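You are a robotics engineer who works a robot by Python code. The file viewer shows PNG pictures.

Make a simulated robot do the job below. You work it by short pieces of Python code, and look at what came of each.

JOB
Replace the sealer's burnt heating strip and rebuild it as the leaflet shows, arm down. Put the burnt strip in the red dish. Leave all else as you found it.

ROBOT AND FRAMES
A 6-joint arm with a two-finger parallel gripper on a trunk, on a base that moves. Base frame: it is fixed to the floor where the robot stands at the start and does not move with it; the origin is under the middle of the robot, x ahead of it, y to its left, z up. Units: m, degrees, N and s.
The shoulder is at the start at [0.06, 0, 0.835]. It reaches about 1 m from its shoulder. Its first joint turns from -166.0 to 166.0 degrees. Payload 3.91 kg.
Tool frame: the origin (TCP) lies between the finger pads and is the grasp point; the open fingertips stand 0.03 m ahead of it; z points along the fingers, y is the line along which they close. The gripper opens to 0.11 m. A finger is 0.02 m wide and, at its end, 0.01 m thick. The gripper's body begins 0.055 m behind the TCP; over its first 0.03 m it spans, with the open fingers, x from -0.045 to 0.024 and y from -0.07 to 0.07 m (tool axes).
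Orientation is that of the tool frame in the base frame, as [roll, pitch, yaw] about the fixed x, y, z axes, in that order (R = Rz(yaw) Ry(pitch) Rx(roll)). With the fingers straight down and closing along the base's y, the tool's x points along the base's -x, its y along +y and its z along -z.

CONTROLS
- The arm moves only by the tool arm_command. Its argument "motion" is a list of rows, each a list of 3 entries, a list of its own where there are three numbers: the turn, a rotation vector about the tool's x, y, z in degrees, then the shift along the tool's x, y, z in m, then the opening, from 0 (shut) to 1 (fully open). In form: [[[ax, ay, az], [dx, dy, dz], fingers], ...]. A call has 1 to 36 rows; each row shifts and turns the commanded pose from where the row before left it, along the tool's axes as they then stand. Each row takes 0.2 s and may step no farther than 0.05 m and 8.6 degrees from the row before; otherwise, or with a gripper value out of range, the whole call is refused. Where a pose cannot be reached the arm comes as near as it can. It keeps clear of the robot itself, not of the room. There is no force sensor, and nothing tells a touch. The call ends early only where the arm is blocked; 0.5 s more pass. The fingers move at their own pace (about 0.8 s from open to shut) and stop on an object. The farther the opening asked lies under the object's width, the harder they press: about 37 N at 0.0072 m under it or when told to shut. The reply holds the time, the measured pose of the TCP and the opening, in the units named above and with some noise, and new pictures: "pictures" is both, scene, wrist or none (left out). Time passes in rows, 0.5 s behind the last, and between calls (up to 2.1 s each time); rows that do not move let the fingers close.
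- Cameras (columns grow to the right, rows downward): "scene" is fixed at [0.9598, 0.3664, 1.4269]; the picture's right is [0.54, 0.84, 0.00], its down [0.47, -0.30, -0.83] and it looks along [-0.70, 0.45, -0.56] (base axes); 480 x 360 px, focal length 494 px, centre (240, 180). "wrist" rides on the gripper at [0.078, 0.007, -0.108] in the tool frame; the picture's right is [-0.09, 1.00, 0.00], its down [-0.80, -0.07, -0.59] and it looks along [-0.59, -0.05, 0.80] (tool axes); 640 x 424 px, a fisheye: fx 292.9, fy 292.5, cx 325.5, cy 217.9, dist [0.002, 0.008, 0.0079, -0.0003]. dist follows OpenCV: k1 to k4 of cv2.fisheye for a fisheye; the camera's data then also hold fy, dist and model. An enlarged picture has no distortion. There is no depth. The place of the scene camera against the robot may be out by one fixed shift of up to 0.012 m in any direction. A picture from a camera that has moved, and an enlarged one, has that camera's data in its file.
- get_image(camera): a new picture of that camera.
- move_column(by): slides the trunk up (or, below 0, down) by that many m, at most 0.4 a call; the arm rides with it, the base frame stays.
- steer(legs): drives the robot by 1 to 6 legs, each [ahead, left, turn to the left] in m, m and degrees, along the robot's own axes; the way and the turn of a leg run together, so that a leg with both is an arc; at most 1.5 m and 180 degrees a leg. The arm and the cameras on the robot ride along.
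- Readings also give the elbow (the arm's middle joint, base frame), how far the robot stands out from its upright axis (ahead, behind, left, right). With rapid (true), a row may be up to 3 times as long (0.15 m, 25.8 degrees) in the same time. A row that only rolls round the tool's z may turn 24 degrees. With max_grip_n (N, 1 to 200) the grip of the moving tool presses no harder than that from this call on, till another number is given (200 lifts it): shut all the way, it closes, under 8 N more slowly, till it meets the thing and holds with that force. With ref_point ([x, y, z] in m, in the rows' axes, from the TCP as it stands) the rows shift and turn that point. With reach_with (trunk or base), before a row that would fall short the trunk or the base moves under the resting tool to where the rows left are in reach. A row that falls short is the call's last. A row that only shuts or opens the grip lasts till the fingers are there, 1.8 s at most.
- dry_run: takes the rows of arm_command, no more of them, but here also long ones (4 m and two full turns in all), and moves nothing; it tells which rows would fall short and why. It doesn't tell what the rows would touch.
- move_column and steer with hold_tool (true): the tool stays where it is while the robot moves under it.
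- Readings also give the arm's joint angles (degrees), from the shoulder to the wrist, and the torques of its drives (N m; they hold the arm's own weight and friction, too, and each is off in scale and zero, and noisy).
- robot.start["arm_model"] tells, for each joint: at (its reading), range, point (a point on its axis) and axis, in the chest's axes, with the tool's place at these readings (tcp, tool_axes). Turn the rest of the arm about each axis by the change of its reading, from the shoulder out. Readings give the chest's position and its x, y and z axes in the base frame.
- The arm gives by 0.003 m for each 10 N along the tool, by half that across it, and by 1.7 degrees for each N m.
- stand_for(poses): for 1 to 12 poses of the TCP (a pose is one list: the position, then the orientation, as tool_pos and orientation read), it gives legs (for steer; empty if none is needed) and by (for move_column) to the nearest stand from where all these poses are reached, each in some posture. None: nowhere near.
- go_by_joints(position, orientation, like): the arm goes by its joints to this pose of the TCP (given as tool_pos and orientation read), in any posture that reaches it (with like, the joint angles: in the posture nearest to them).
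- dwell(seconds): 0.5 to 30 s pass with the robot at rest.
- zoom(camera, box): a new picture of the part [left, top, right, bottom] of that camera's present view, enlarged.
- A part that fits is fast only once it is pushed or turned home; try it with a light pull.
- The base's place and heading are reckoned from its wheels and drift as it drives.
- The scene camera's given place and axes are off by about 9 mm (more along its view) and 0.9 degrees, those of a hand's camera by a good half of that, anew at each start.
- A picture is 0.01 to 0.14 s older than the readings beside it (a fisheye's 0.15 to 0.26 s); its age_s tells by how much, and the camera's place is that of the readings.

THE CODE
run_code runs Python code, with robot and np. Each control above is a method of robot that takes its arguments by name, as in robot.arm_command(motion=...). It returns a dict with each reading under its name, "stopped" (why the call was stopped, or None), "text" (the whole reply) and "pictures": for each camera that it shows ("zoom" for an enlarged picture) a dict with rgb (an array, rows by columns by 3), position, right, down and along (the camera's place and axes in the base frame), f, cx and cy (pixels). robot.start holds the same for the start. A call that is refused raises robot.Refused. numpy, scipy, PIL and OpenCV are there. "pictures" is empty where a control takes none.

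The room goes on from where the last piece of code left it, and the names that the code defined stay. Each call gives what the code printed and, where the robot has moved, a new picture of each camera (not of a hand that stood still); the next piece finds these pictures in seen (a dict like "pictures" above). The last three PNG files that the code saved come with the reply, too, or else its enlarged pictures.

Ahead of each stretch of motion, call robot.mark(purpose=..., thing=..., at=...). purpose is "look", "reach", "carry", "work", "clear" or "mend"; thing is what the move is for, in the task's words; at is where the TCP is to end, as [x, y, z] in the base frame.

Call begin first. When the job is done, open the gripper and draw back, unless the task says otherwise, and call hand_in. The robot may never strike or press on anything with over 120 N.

Request:
begin()

```text
The code runs in /workdir/runs/start0.
time: 0.0
tool_pos: [0.2203, 0.5412, 1.0817]
orientation: [-179.9, 0.0, -173.2]
gripper_width: 0.1101
joint angles: [-80.1, 34.3, 0.0, 36.8, 0.0, 108.8, 73.2]
joint torques: [-1.4, -24.59, -2.64, -11.1, -1.2, -0.01, 0.18]
elbow: [0.0972, 0.1988, 1.2189]
trunk travel left (down, up): [-0.25, 0.29]
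robot x, y, heading: [0.002, -0.0008, 0.0]
stands out: [0.28, 0.28, 0.612, 0.28]
chest position: [0.0002, 0.001, 0.8346]
chest axes: [[1.0, 0.0, 0.0001], [0.0, 1.0, -0.0018], [-0.0001, 0.0018, 1.0]]
at 0 s; pictures: scene, wrist
```

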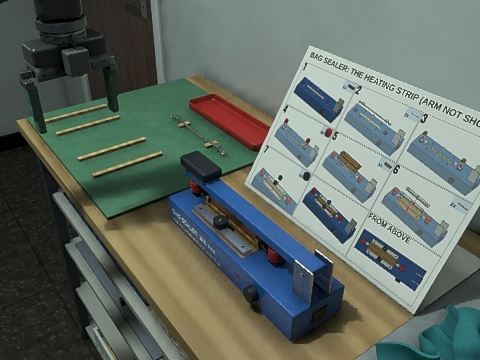

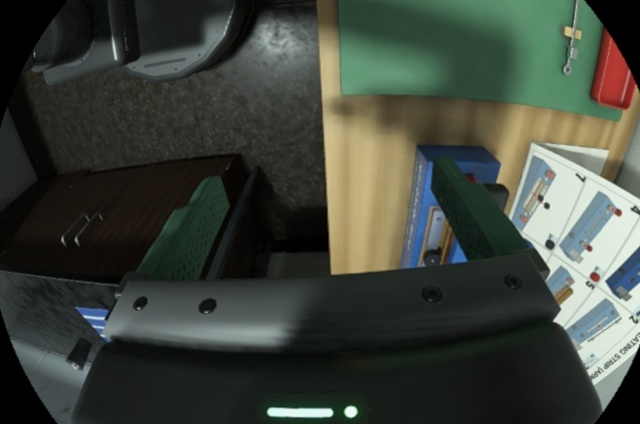

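```python
from PIL import Image
print(robot.start.keys())
print(robot.start['arm_model'])
def save(p,name,scale=1):
    im=Image.fromarray(np.asarray(p['rgb']).astype('uint8'))
    if scale!=1: im=im.resize((int(im.width*scale),int(im.height*scale)),Image.LANCZOS)
    im.save(name)
z=robot.zoom(camera='scene',box=[240,35,480,320])
print(z.keys()); print({k:v for k,v in z['pictures']['zoom'].items() if k!='rgb'}, z['pictures']['zoom']['rgb'].shape)
save(z['pictures']['zoom'],'a.png')
z=robot.zoom(camera='scene',box=[150,140,370,350])
save(z['pictures']['zoom'],'b.png')
z=robot.zoom(camera='scene',box=[20,70,280,230])
save(z['pictures']['zoom'],'c.png')
```

```text
dict_keys(['stopped', 'text', 'time', 'tool_pos', 'orientation', 'gripper_width', 'joint angles', 'joint torques', 'elbow', 'trunk travel left (down, up)', 'robot x, y, heading', 'stands out', 'chest position', 'chest axes', 'pictures', 'arm_model'])
{'at': [-80.05, 34.34, 0.0, 36.83, 0.0, 108.78, 73.22], 'range': [[-164.0, 164.0], [-84.0, 118.0], [0.0, 0.0], [2.0, 152.0], [-164.0, 164.0], [-115.0, 115.0], [-172.0, 172.0]], 'point': [[0.0601, -0.0012, -0.1799], [0.0601, -0.0015, 0.0001], [0.0727, 0.07, 0.1067], [0.0949, 0.1961, 0.3837], [0.1165, 0.3194, 0.3738], [0.2207, 0.5362, 0.4532], [0.2207, 0.5364, 0.3832]], 'axis': [[-0.0001, 0.0018, -1.0], [-0.985, 0.1728, 0.0004], [0.0, 0.0, 0.0], [-0.985, 0.1728, 0.0004], [0.1636, 0.9317, 0.3244], [-0.985, 0.1727, 0.0005], [0.0, 0.0026, -1.0]], 'slides': [False, False, False, False, False, False, False], 'tcp': [0.2207, 0.5367, 0.2482], 'tool_axes': [[-0.9929, -0.119, -0.0003], [-0.119, 0.9929, 0.0026], [0.0, 0.0026, -1.0]]}
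dict_keys(['stopped', 'text', '1.26 times; it has an f, cx and cy of its own', 'pictures'])
{'position': array([0.9598, 0.3664, 1.4269]), 'right': array([0.5369, 0.8437, 0.    ]), 'down': array([ 0.469 , -0.2984, -0.8313]), 'along': array([-0.7013,  0.4463, -0.5559]), 'f': 624.7, 'cx': 176.8, 'cy': 183.2, 'age_s': 0.07} (360, 480, 3)
at 0 s; pictures: a.png, b.png, c.png
```

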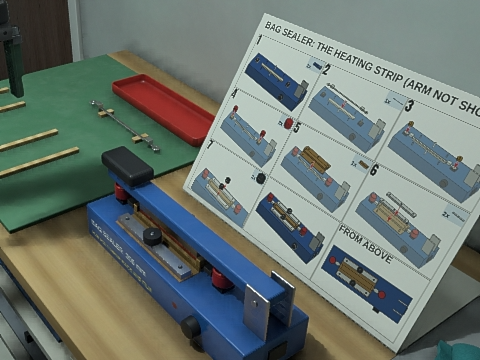

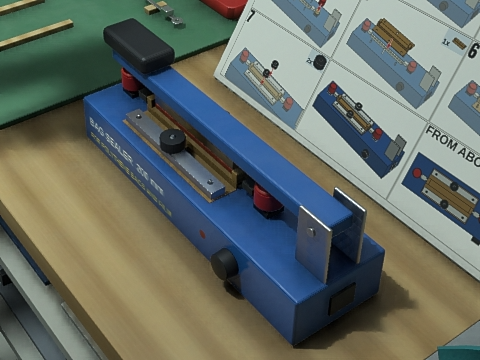

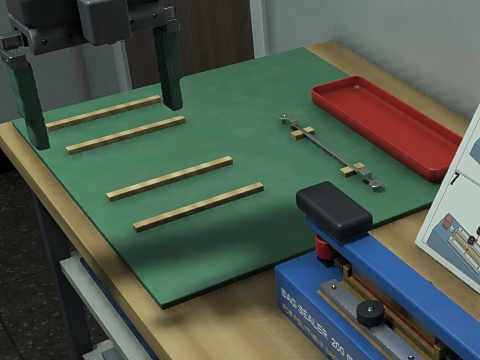

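```python
def Z(box,name,cam='scene',scale=2):
    z=robot.zoom(camera=cam,box=box)['pictures']['zoom']
    save(z,name,scale); return z
Z([285,60,365,130],'a.png'); Z([340,80,425,160],'b.png'); Z([400,105,480,200],'c.png')
```

```text
at 0 s; pictures: a.png, b.png, c.png
```

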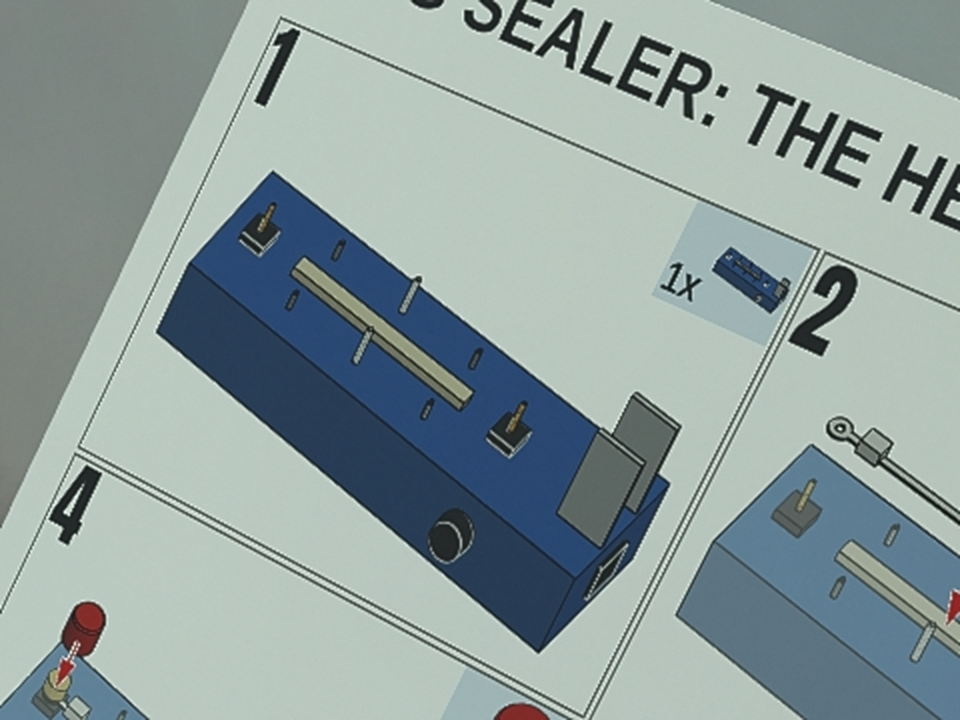

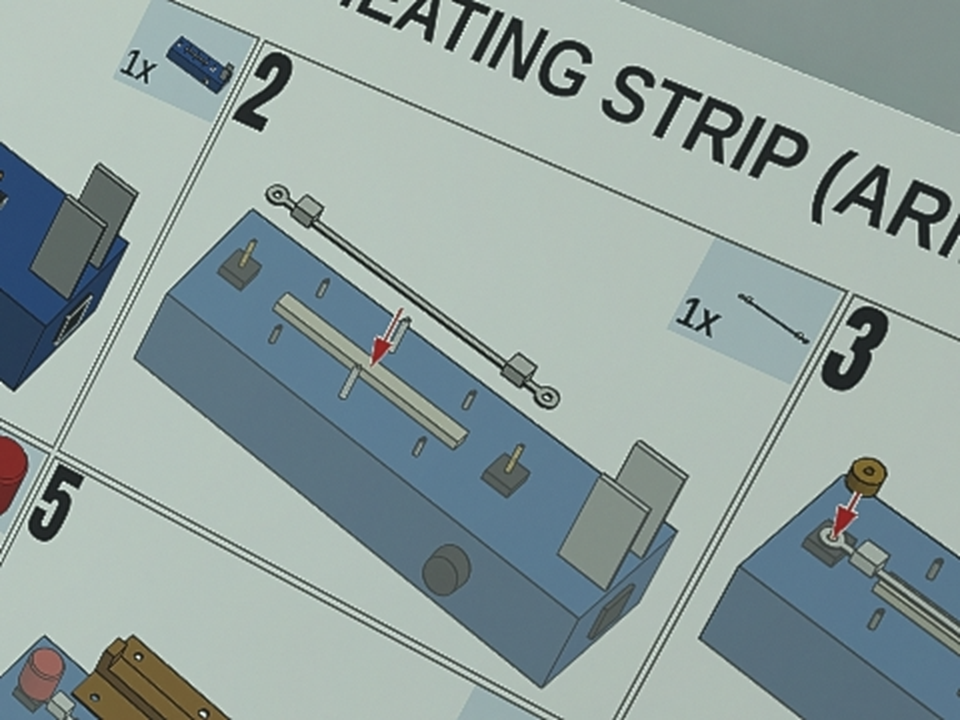

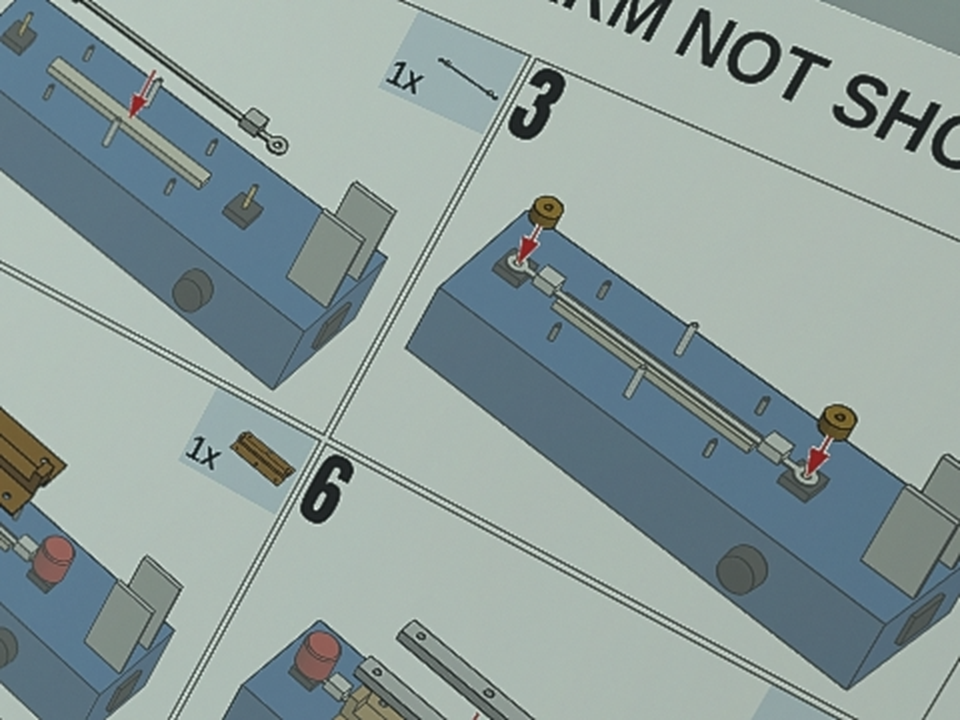

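```python
Z([262,100,342,175],'a.png'); Z([315,130,400,210],'b.png'); Z([375,160,475,255],'c.png')
```

```text
at 0 s; pictures: a.png, b.png, c.png
```

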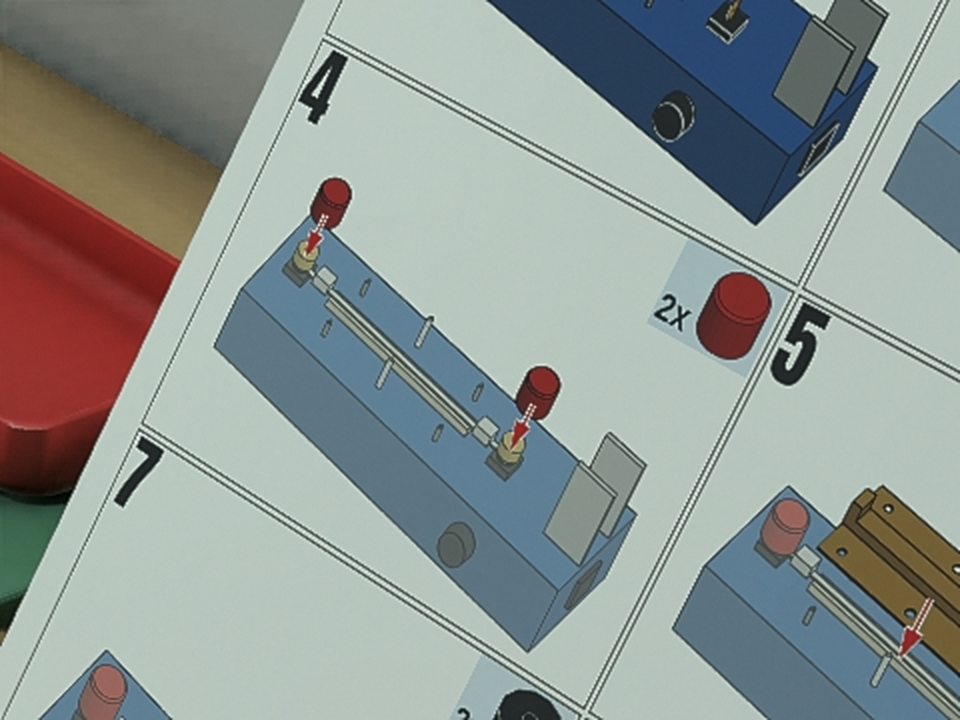

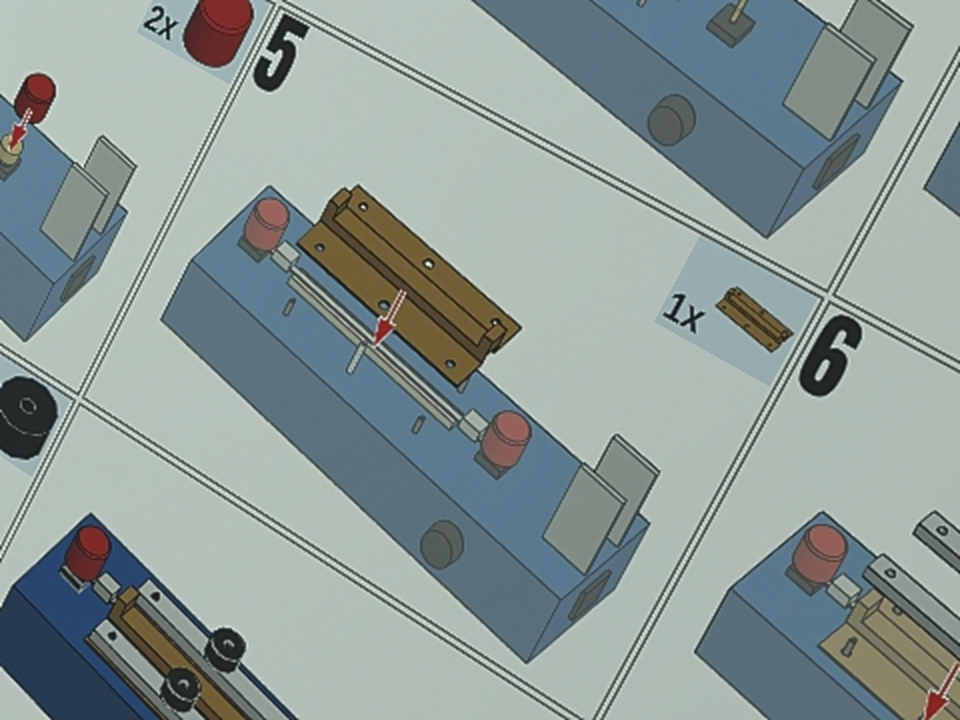

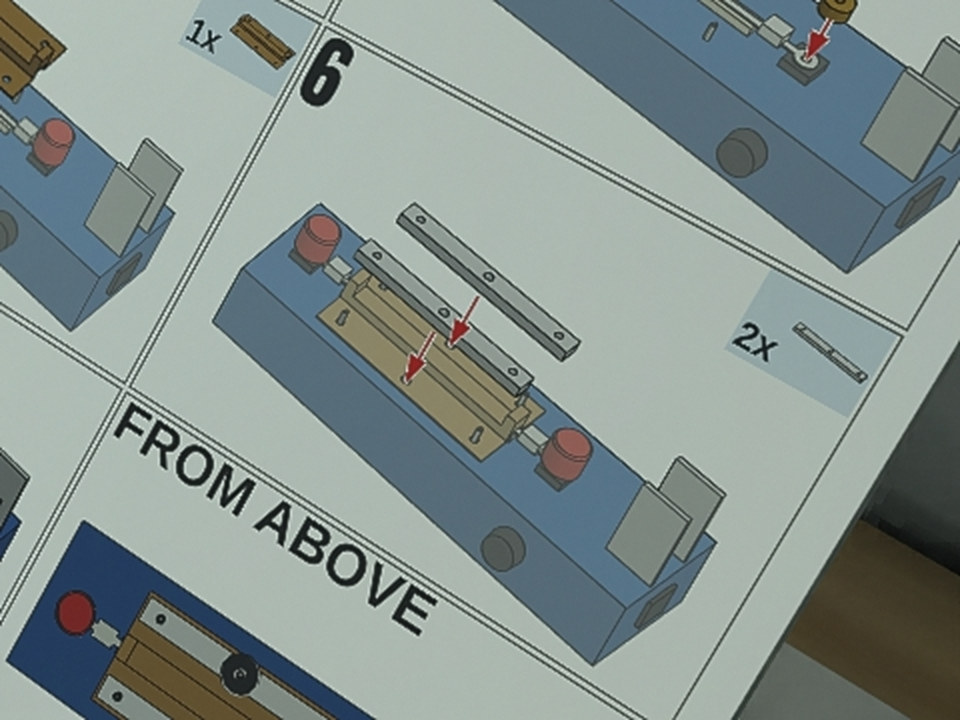

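```python
Z([242,145,322,220],'a.png'); Z([290,175,375,255],'b.png'); Z([350,205,445,300],'c.png')
```

```text
at 0 s; pictures: a.png, b.png, c.png
```

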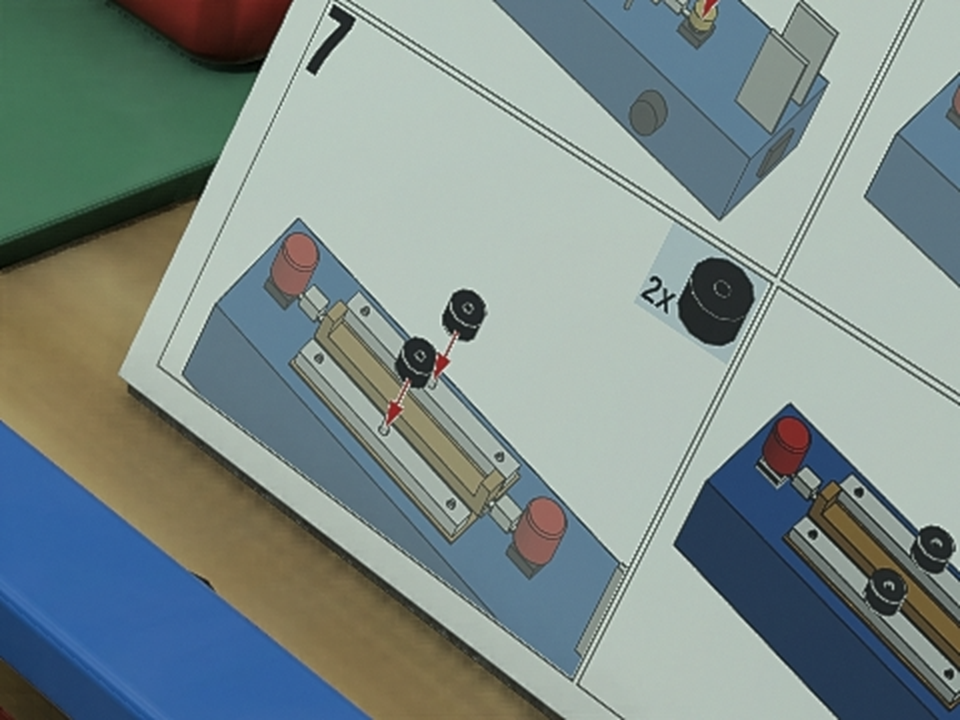

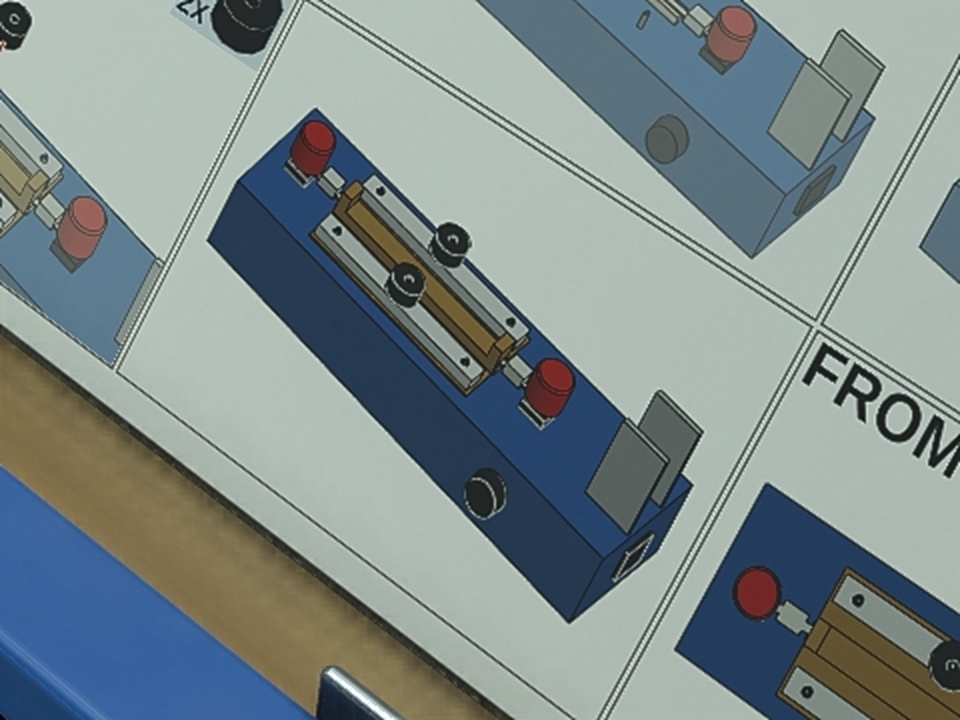

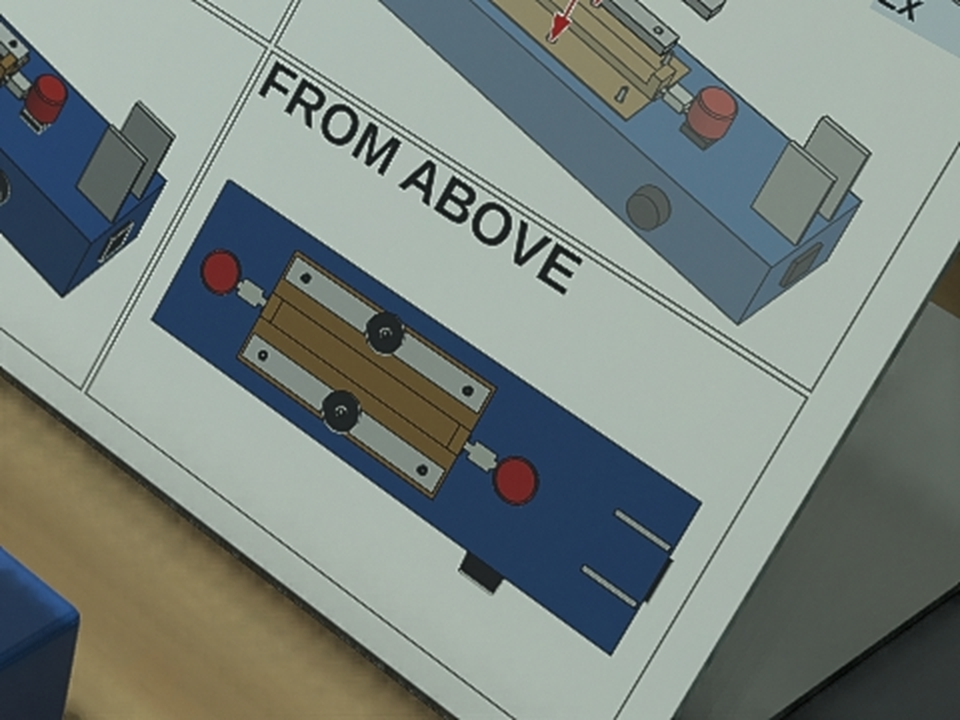

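```python
Z([165,145,245,205],'a.png'); Z([190,190,270,260],'b.png'); Z([240,225,350,345],'c.png')
```

```text
at 0 s; pictures: a.png, b.png, c.png
```

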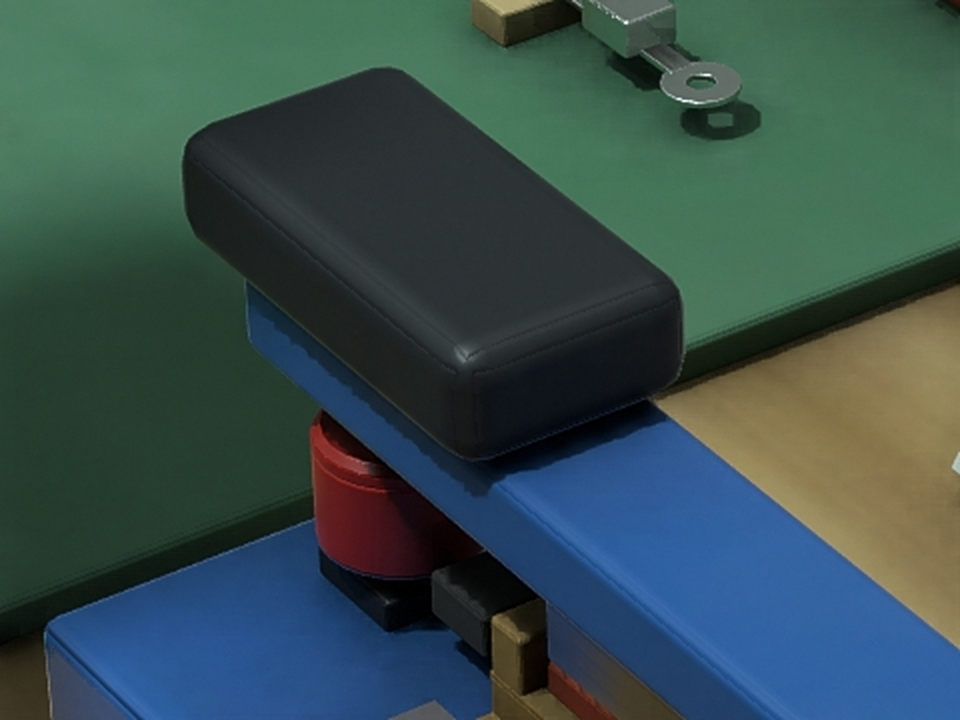

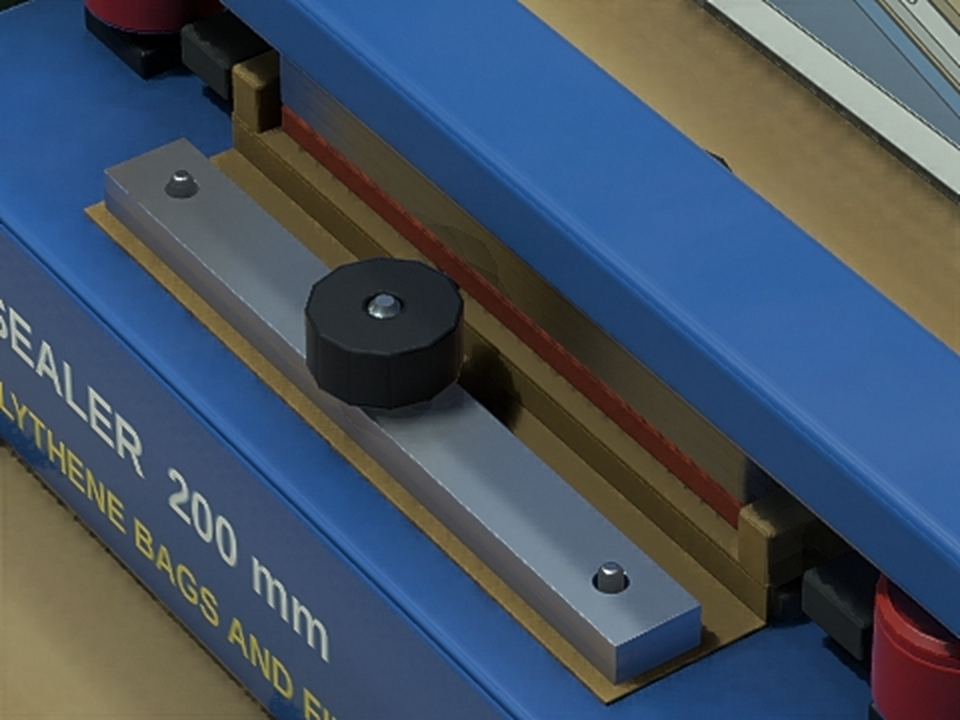

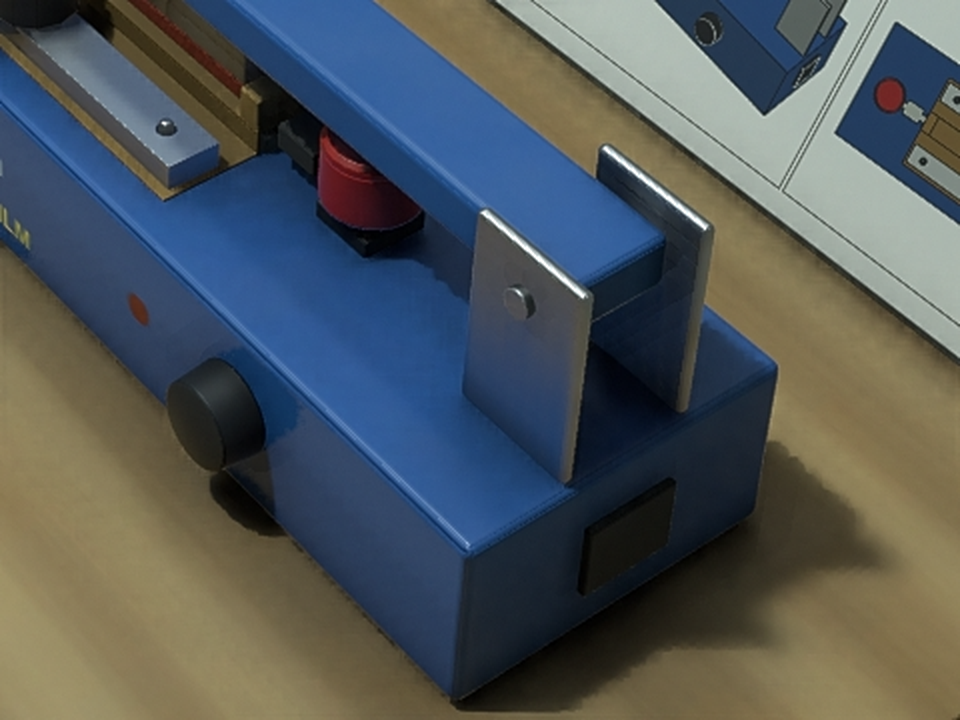

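```python
Z([160,100,240,165],'a.png'); Z([380,120,560,290],'b.png',cam='wrist'); Z([500,0,640,130],'c.png',cam='wrist')
for k,v in robot.start['pictures'].items(): print(k,{a:b for a,b in v.items() if a!='rgb'})
```

```text
scene {'position': array([0.9598, 0.3664, 1.4269]), 'right': array([0.5369, 0.8437, 0.    ]), 'down': array([ 0.469 , -0.2984, -0.8313]), 'along': array([-0.7013,  0.4463, -0.5559]), 'f': 494.5, 'cx': 240.0, 'cy': 180.0, 'age_s': 0.07}
wrist {'position': array([0.1412, 0.5381, 1.1911]), 'right': array([-3.100e-02,  9.995e-01, -9.000e-04]), 'down': array([0.8034, 0.0254, 0.5949]), 'along': array([ 0.5946,  0.0177, -0.8038]), 'f': 292.9, 'cx': 325.5, 'cy': 217.9, 'fy': 292.5, 'dist': array([ 0.002 ,  0.008 ,  0.0079, -0.0003]), 'model': 'fisheye', 'age_s': 0.2}
at 0 s; pictures: a.png, b.png, c.png
```

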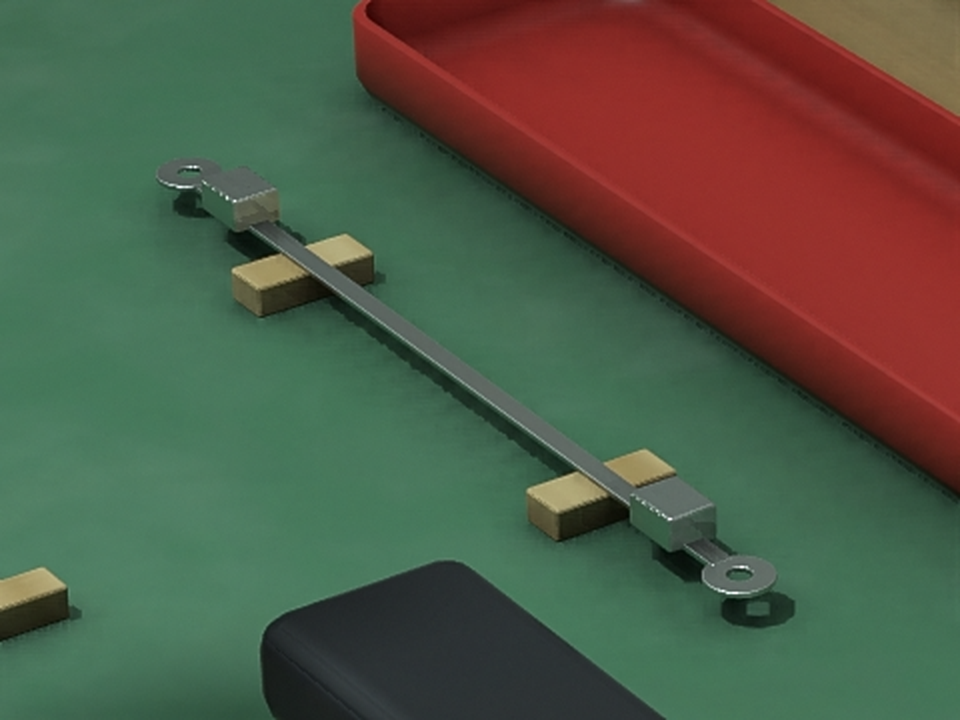

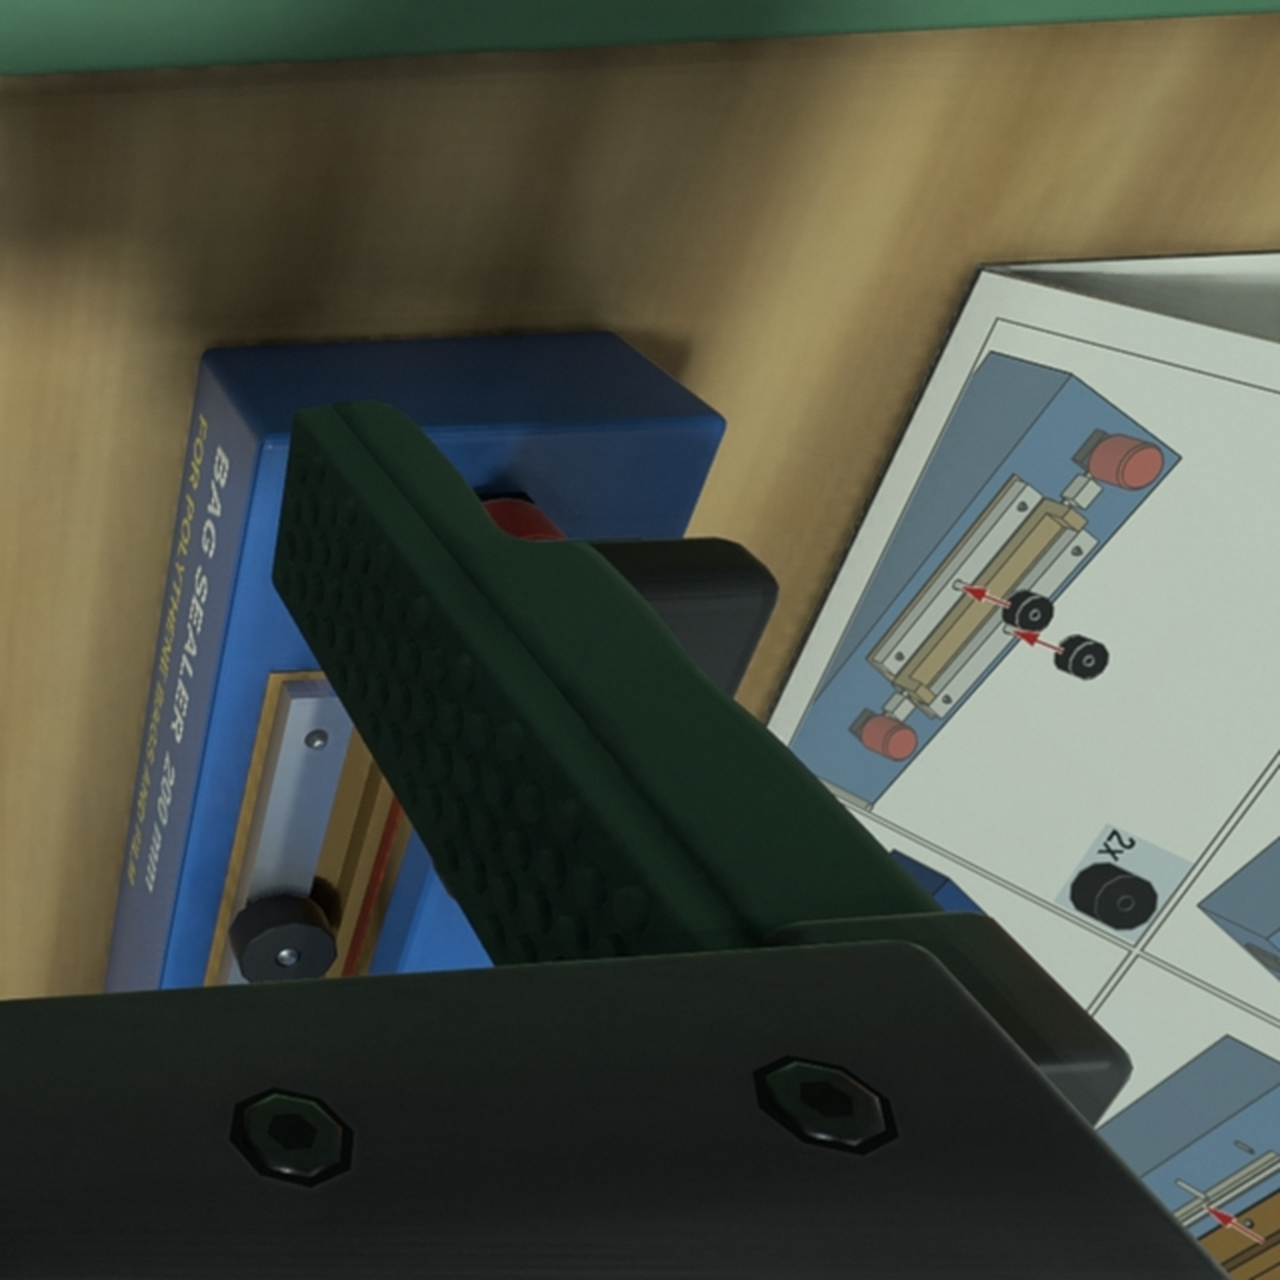

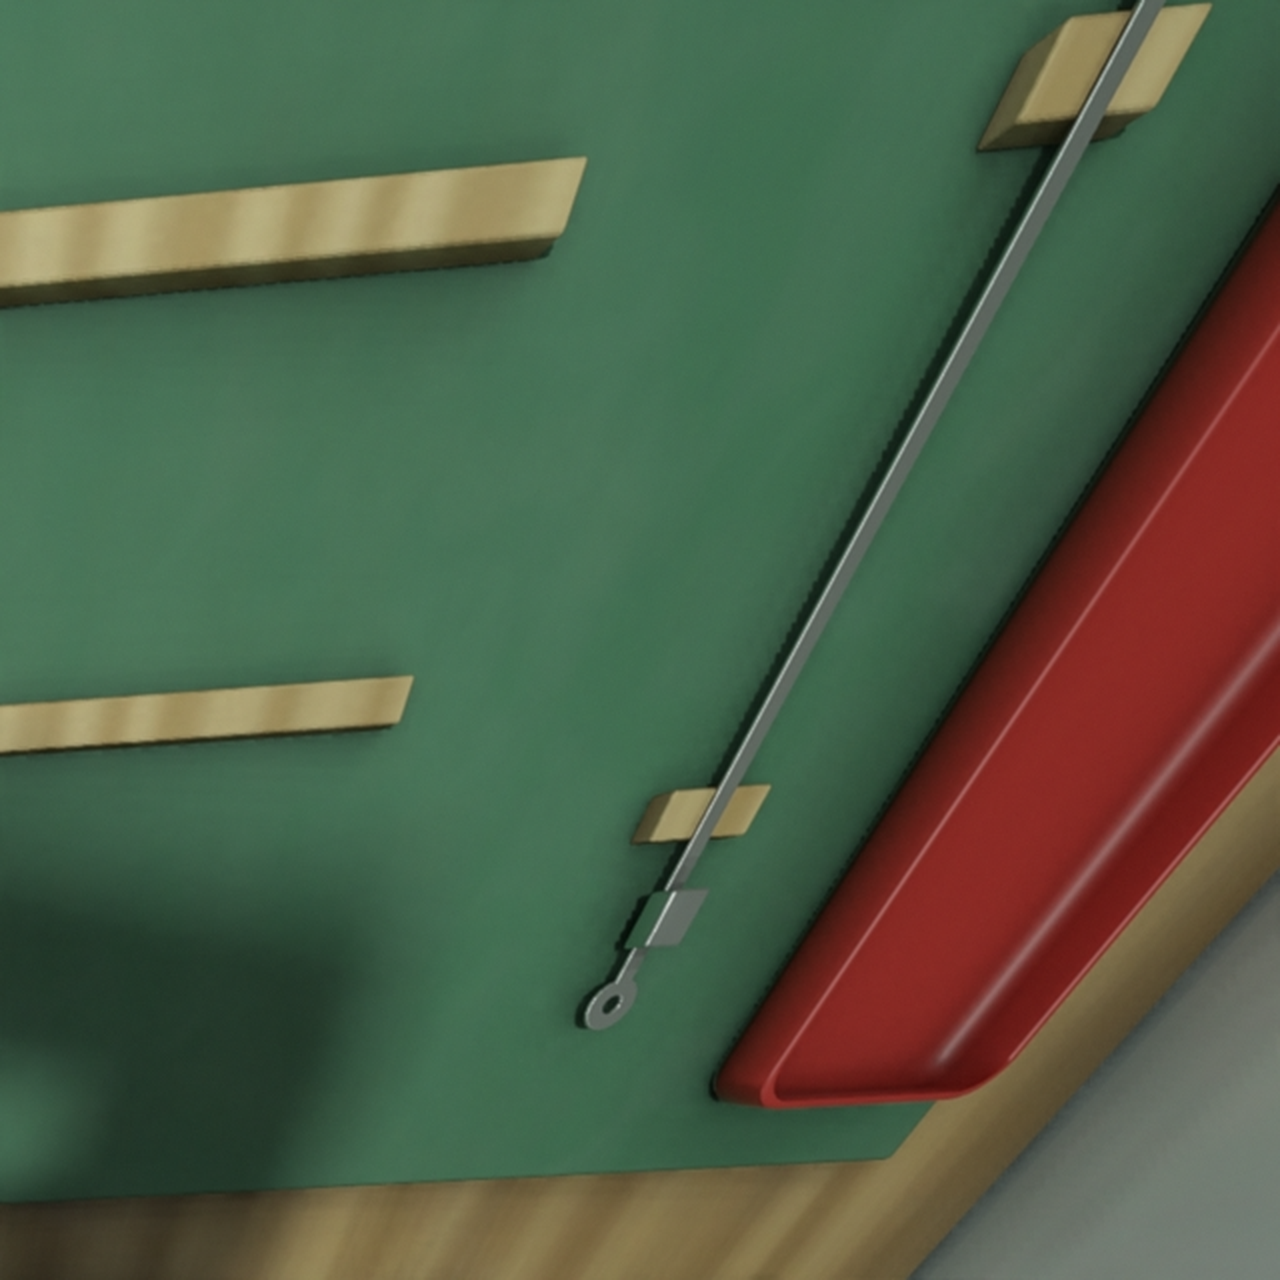

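```python
import cv2
from scipy.spatial.transform import Rotation as Rot
from scipy.optimize import least_squares
np.set_printoptions(precision=4,suppress=True,linewidth=160)
def camR(p): return np.array([p['right'],p['down'],p['along']]).T
def ray(p,u,v):
    if p.get('model')=='fisheye':
        K=np.array([[p['f'],0,p['cx']],[0,p['fy'],p['cy']],[0,0,1.]])
        q=cv2.fisheye.undistortPoints(np.array([[[u,v]]],float),K,np.array(p['dist'],float))[0,0]
        d=np.array([q[0],q[1],1])
    else:
        d=np.array([(u-p['cx'])/p['f'],(v-p['cy'])/p.get('fy',p['f']),1])
    d=camR(p)@d
    return np.array(p['position'],float),d/np.linalg.norm(d)
def proj(p,X):
    X=np.atleast_2d(X); c=(X-np.array(p['position']))@camR(p)
    if p.get('model')=='fisheye':
        r=np.hypot(c[:,0],c[:,1]); th=np.arctan2(r,c[:,2]); k=p['dist']
        td=th*(1+k[0]*th**2+k[1]*th**4+k[2]*th**6+k[3]*th**8)
        return np.c_[p['f']*td*c[:,0]/r+p['cx'],p['fy']*td*c[:,1]/r+p['cy']]
    return np.c_[p['f']*c[:,0]/c[:,2]+p['cx'],p.get('fy',p['f'])*c[:,1]/c[:,2]+p['cy']]
def onz(p,u,v,z):
    o,d=ray(p,u,v); return o+d*(z-o[2])/d[2]
def tri(*obs):
    A=np.zeros((3,3));b=np.zeros(3);rs=[]
    for p,u,v in obs:
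        o,d=ray(p,u,v);M=np.eye(3)-np.outer(d,d);A+=M;b+=M@o;rs.append((o,M))
    X=np.linalg.solve(A,b)
    return X,[round(float(np.linalg.norm(M@(X-o))),4) for o,M in rs]
def ZZ(box,cam='scene'):
    return robot.zoom(camera=cam,box=box)['pictures']['zoom']
s_a=ZZ([160,100,240,165]); s_b=ZZ([190,190,270,260]); s_c=ZZ([240,225,350,345]); s_d=ZZ([165,145,245,205])
w_a=ZZ([380,120,560,290],'wrist'); w_b=ZZ([500,0,640,130],'wrist')
print({k:v for k,v in w_a.items() if k!='rgb'},w_a['rgb'].shape)
print('ring',tri((s_a,740/2,574/2),(w_b,611/2,1004/2)))
print('knob stud',tri((s_b,385/2,301/2),(w_a,287/2,957/2)))
print('pin',tri((s_b,182/2,176/2),(w_a,317/2,739/2)))
print('base corner',tri((s_d,48/2,628/2),(w_a,262/2,440/2)))
print('cover corner',tri((s_b,85/2,210/2),(w_a,271/2,673/2)))
print('block',tri((s_a,645/2,450/2),(w_b,770/2,786/2)))
S0=robot.start['pictures']['scene'];W0=robot.start['pictures']['wrist']
print('mat corner',tri((S0,108,216),(W0,341,94)))
```

```text
{'position': array([0.1412, 0.5381, 1.1911]), 'right': array([-0.031 ,  0.9995, -0.0009]), 'down': array([0.8034, 0.0254, 0.5949]), 'along': array([ 0.5946,  0.0177, -0.8038]), 'f': 724.6, 'cx': -136.8, 'cy': 365.3, 'age_s': 0.2} (640, 640, 3)
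ring (array([0.1318, 0.8512, 0.8644]), [0.0027, 0.0027])
knob stud (array([0.4043, 0.6862, 0.9246]), [0.0042, 0.0042])
pin (array([0.3438, 0.6817, 0.9125]), [0.0038, 0.0038])
base corner (array([0.2729, 0.6539, 0.9009]), [0.004, 0.004])
cover corner (array([0.3316, 0.6698, 0.9028]), [0.0045, 0.0045])
block (array([0.0754, 0.8614, 0.8633]), [0.0025, 0.0025])
mat corner (array([0.2121, 0.554 , 0.8581]), [0.0036, 0.0036])
at 0 s; pictures: 023_zoom.png, 024_zoom.png, 025_zoom.png
```

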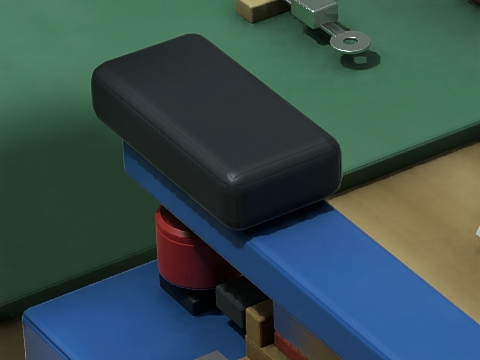

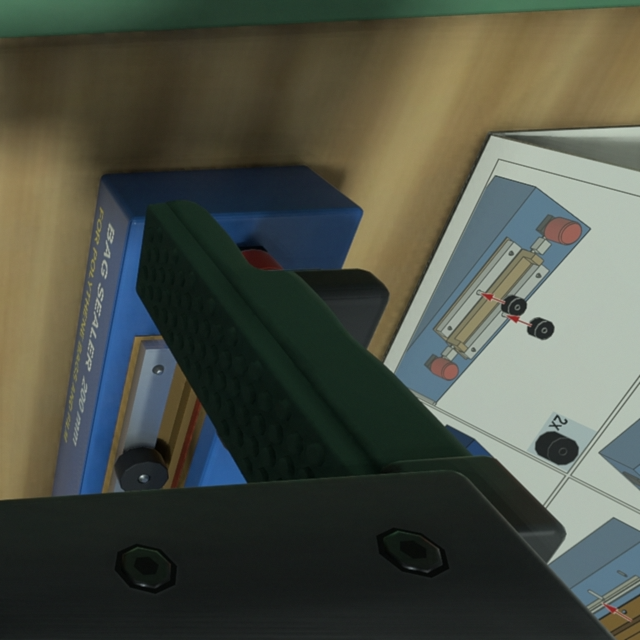

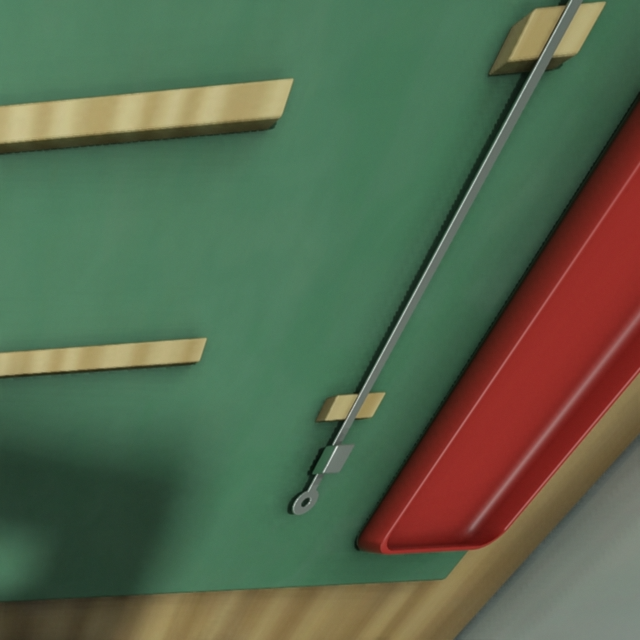

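```python
zt=0.901
print('deck corners', onz(s_d,48/2,628/2,zt), onz(s_c,468/2,552/2,zt), onz(s_c,777/2,368/2,zt))
print('deck w', onz(w_a,262/2,440/2,zt), onz(w_a,725/2,420/2,zt))
print('base bottom w', onz(w_a,203/2,353/2,.85), onz(w_a,612/2,333/2,.85))
print('bottom corner', onz(s_c,455/2,700/2,.85))
print('pins',onz(s_b,182/2,176/2,.9125),onz(s_b,610/2,570/2,.9125))
print('cover',onz(s_b,85/2,210/2,.902),onz(s_b,607/2,703/2,.902))
print('cheek foot',onz(s_c,465/2,395/2,zt),onz(s_c,570/2,483/2,zt),onz(s_c,685/2,410/2,zt))
print('rings',onz(s_a,740/2,574/2,.8644),onz(s_a,189/2,171/2,.8644))
for nm,pts in dict(s1=[(44,120),(106,105)],s2=[(57,133),(120,116)],s3=[(79,158),(145,139)],s4=[(93,175),(163,153)]).items():
    print(nm,[onz(S0,u,v,.864) for u,v in pts])
print('mat',[onz(S0,u,v,.856) for u,v in [(108,216),(27,118),(185,79)]])
print('dish',[onz(S0,u,v,.875) for u,v in [(189,103),(212,94),(255,146)]])
print('leaflet bottom',[onz(S0,u,v,.85) for u,v in [(245,184),(414,314)]])
def vert(p,u,v,xy):
    o,d=ray(p,u,v); t=np.dot(np.array(xy)-o[:2],d[:2])/np.dot(d[:2],d[:2]); return o+t*d
c=onz(s_c,570/2,483/2,zt)
print('cheek top',vert(s_c,590/2,292/2,c[:2]))
def ony(p,u,v,P,n):
    o,d=ray(p,u,v); return o+d*np.dot(P-o,n)/np.dot(d,n)
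A=onz(s_d,48/2,628/2,zt);B=onz(s_c,468/2,552/2,zt)
ex=(B-A)/np.linalg.norm(B-A); ey=np.cross([0,0,1],ex); print(ex,np.degrees(np.arctan2(ex[1],ex[0])),np.linalg.norm(B-A))
print('pivot',ony(s_c,520/2,300/2,c,ey), 'cheek off',(c-A)@ey)
print('leaflet top', tri((S0,309,45),(W0,640,200)))
```

```text
deck corners [0.2749 0.6493 0.901 ] [0.6161 0.6701 0.901 ] [0.6112 0.7676 0.901 ]
deck w [0.2738 0.6581 0.901 ] [0.266  0.7563 0.901 ]
base bottom w [0.2746 0.6589 0.85  ] [0.2664 0.7572 0.85  ]
bottom corner [0.6163 0.6699 0.85  ]
pins [0.3458 0.6773 0.9125] [0.4682 0.6842 0.9125]
cover [0.3329 0.6651 0.902 ] [0.4831 0.6741 0.902 ]
cheek foot [0.5777 0.6987 0.901 ] [0.6126 0.7024 0.901 ] [0.6096 0.7398 0.901 ]
rings [0.1347 0.8477 0.8644] [-0.0894  0.8344  0.8644]
s1 [array([-0.2414,  0.5496,  0.864 ]), array([-0.2423,  0.7107,  0.864 ])]
s2 [array([-0.1551,  0.5581,  0.864 ]), array([-0.1606,  0.7182,  0.864 ])]
s3 [array([-0.0132,  0.567 ,  0.864 ]), array([-0.015 ,  0.7235,  0.864 ])]
s4 [array([0.0698, 0.5705, 0.864 ]), array([0.0661, 0.7316, 0.864 ])]
mat [array([0.2092, 0.551 , 0.856 ]), array([-0.2933,  0.5185,  0.856 ]), array([-0.3071,  0.9777,  0.856 ])]
dish [array([-0.114 ,  0.8915,  0.875 ]), array([-0.1314,  0.9708,  0.875 ]), array([0.1661, 0.9113, 0.875 ])]
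leaflet bottom [array([0.2502, 0.8303, 0.85  ]), array([0.6753, 0.8555, 0.85  ])]
cheek top [0.6123 0.7022 0.9617]
[0.9981 0.0609 0.    ] 3.4920949407399404 0.3418465224380877
pivot [0.5912 0.7011 0.9422] cheek off 0.03245710973446515
leaflet top (array([0.2417, 0.9537, 1.0572]), [0.0628, 0.0628])
at 0 s; pictures: none, as the robot has not moved
```

```python
print('edge w',[onz(W0,u,v,.85) for u,v in [(318,2),(324,140),(331,270)]])
print('edge s',[onz(S0,u,v,.85) for u,v in [(16,122),(100,240),(183,359)]])
print('cabinet foot',[onz(W0,u,v,0) for u,v in [(242,155),(100,170),(40,180),(260,168),(300,240)]])
print('robot base',[onz(W0,u,v,.25) for u,v in [(250,5),(170,78),(220,58)]])
Z([0,110,200,360],'a.png'); Z([0,0,340,300],'b.png',cam='wrist'); Z([298,72,348,112],'c.png')
```

```text
edge w [array([0.108 , 0.5288, 0.85  ]), array([0.2738, 0.5401, 0.85  ]), array([0.5028, 0.5583, 0.85  ])]
edge s [array([-0.2981,  0.4911,  0.85  ]), array([0.2602, 0.5168, 0.85  ]), array([0.5602, 0.5287, 0.85  ])]
cabinet foot [array([0.6793, 0.1751, 0.    ]), array([ 0.7311, -0.696 ,  0.    ]), array([ 0.7719, -1.3184,  0.    ]), array([0.746 , 0.2543, 0.    ]), array([1.1748, 0.4317, 0.    ])]
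robot base [array([0.0526, 0.3089, 0.25  ]), array([0.2649, 0.015 , 0.25  ]), array([0.2165, 0.2049, 0.25  ])]
at 0 s; pictures: a.png, b.png, c.png
```

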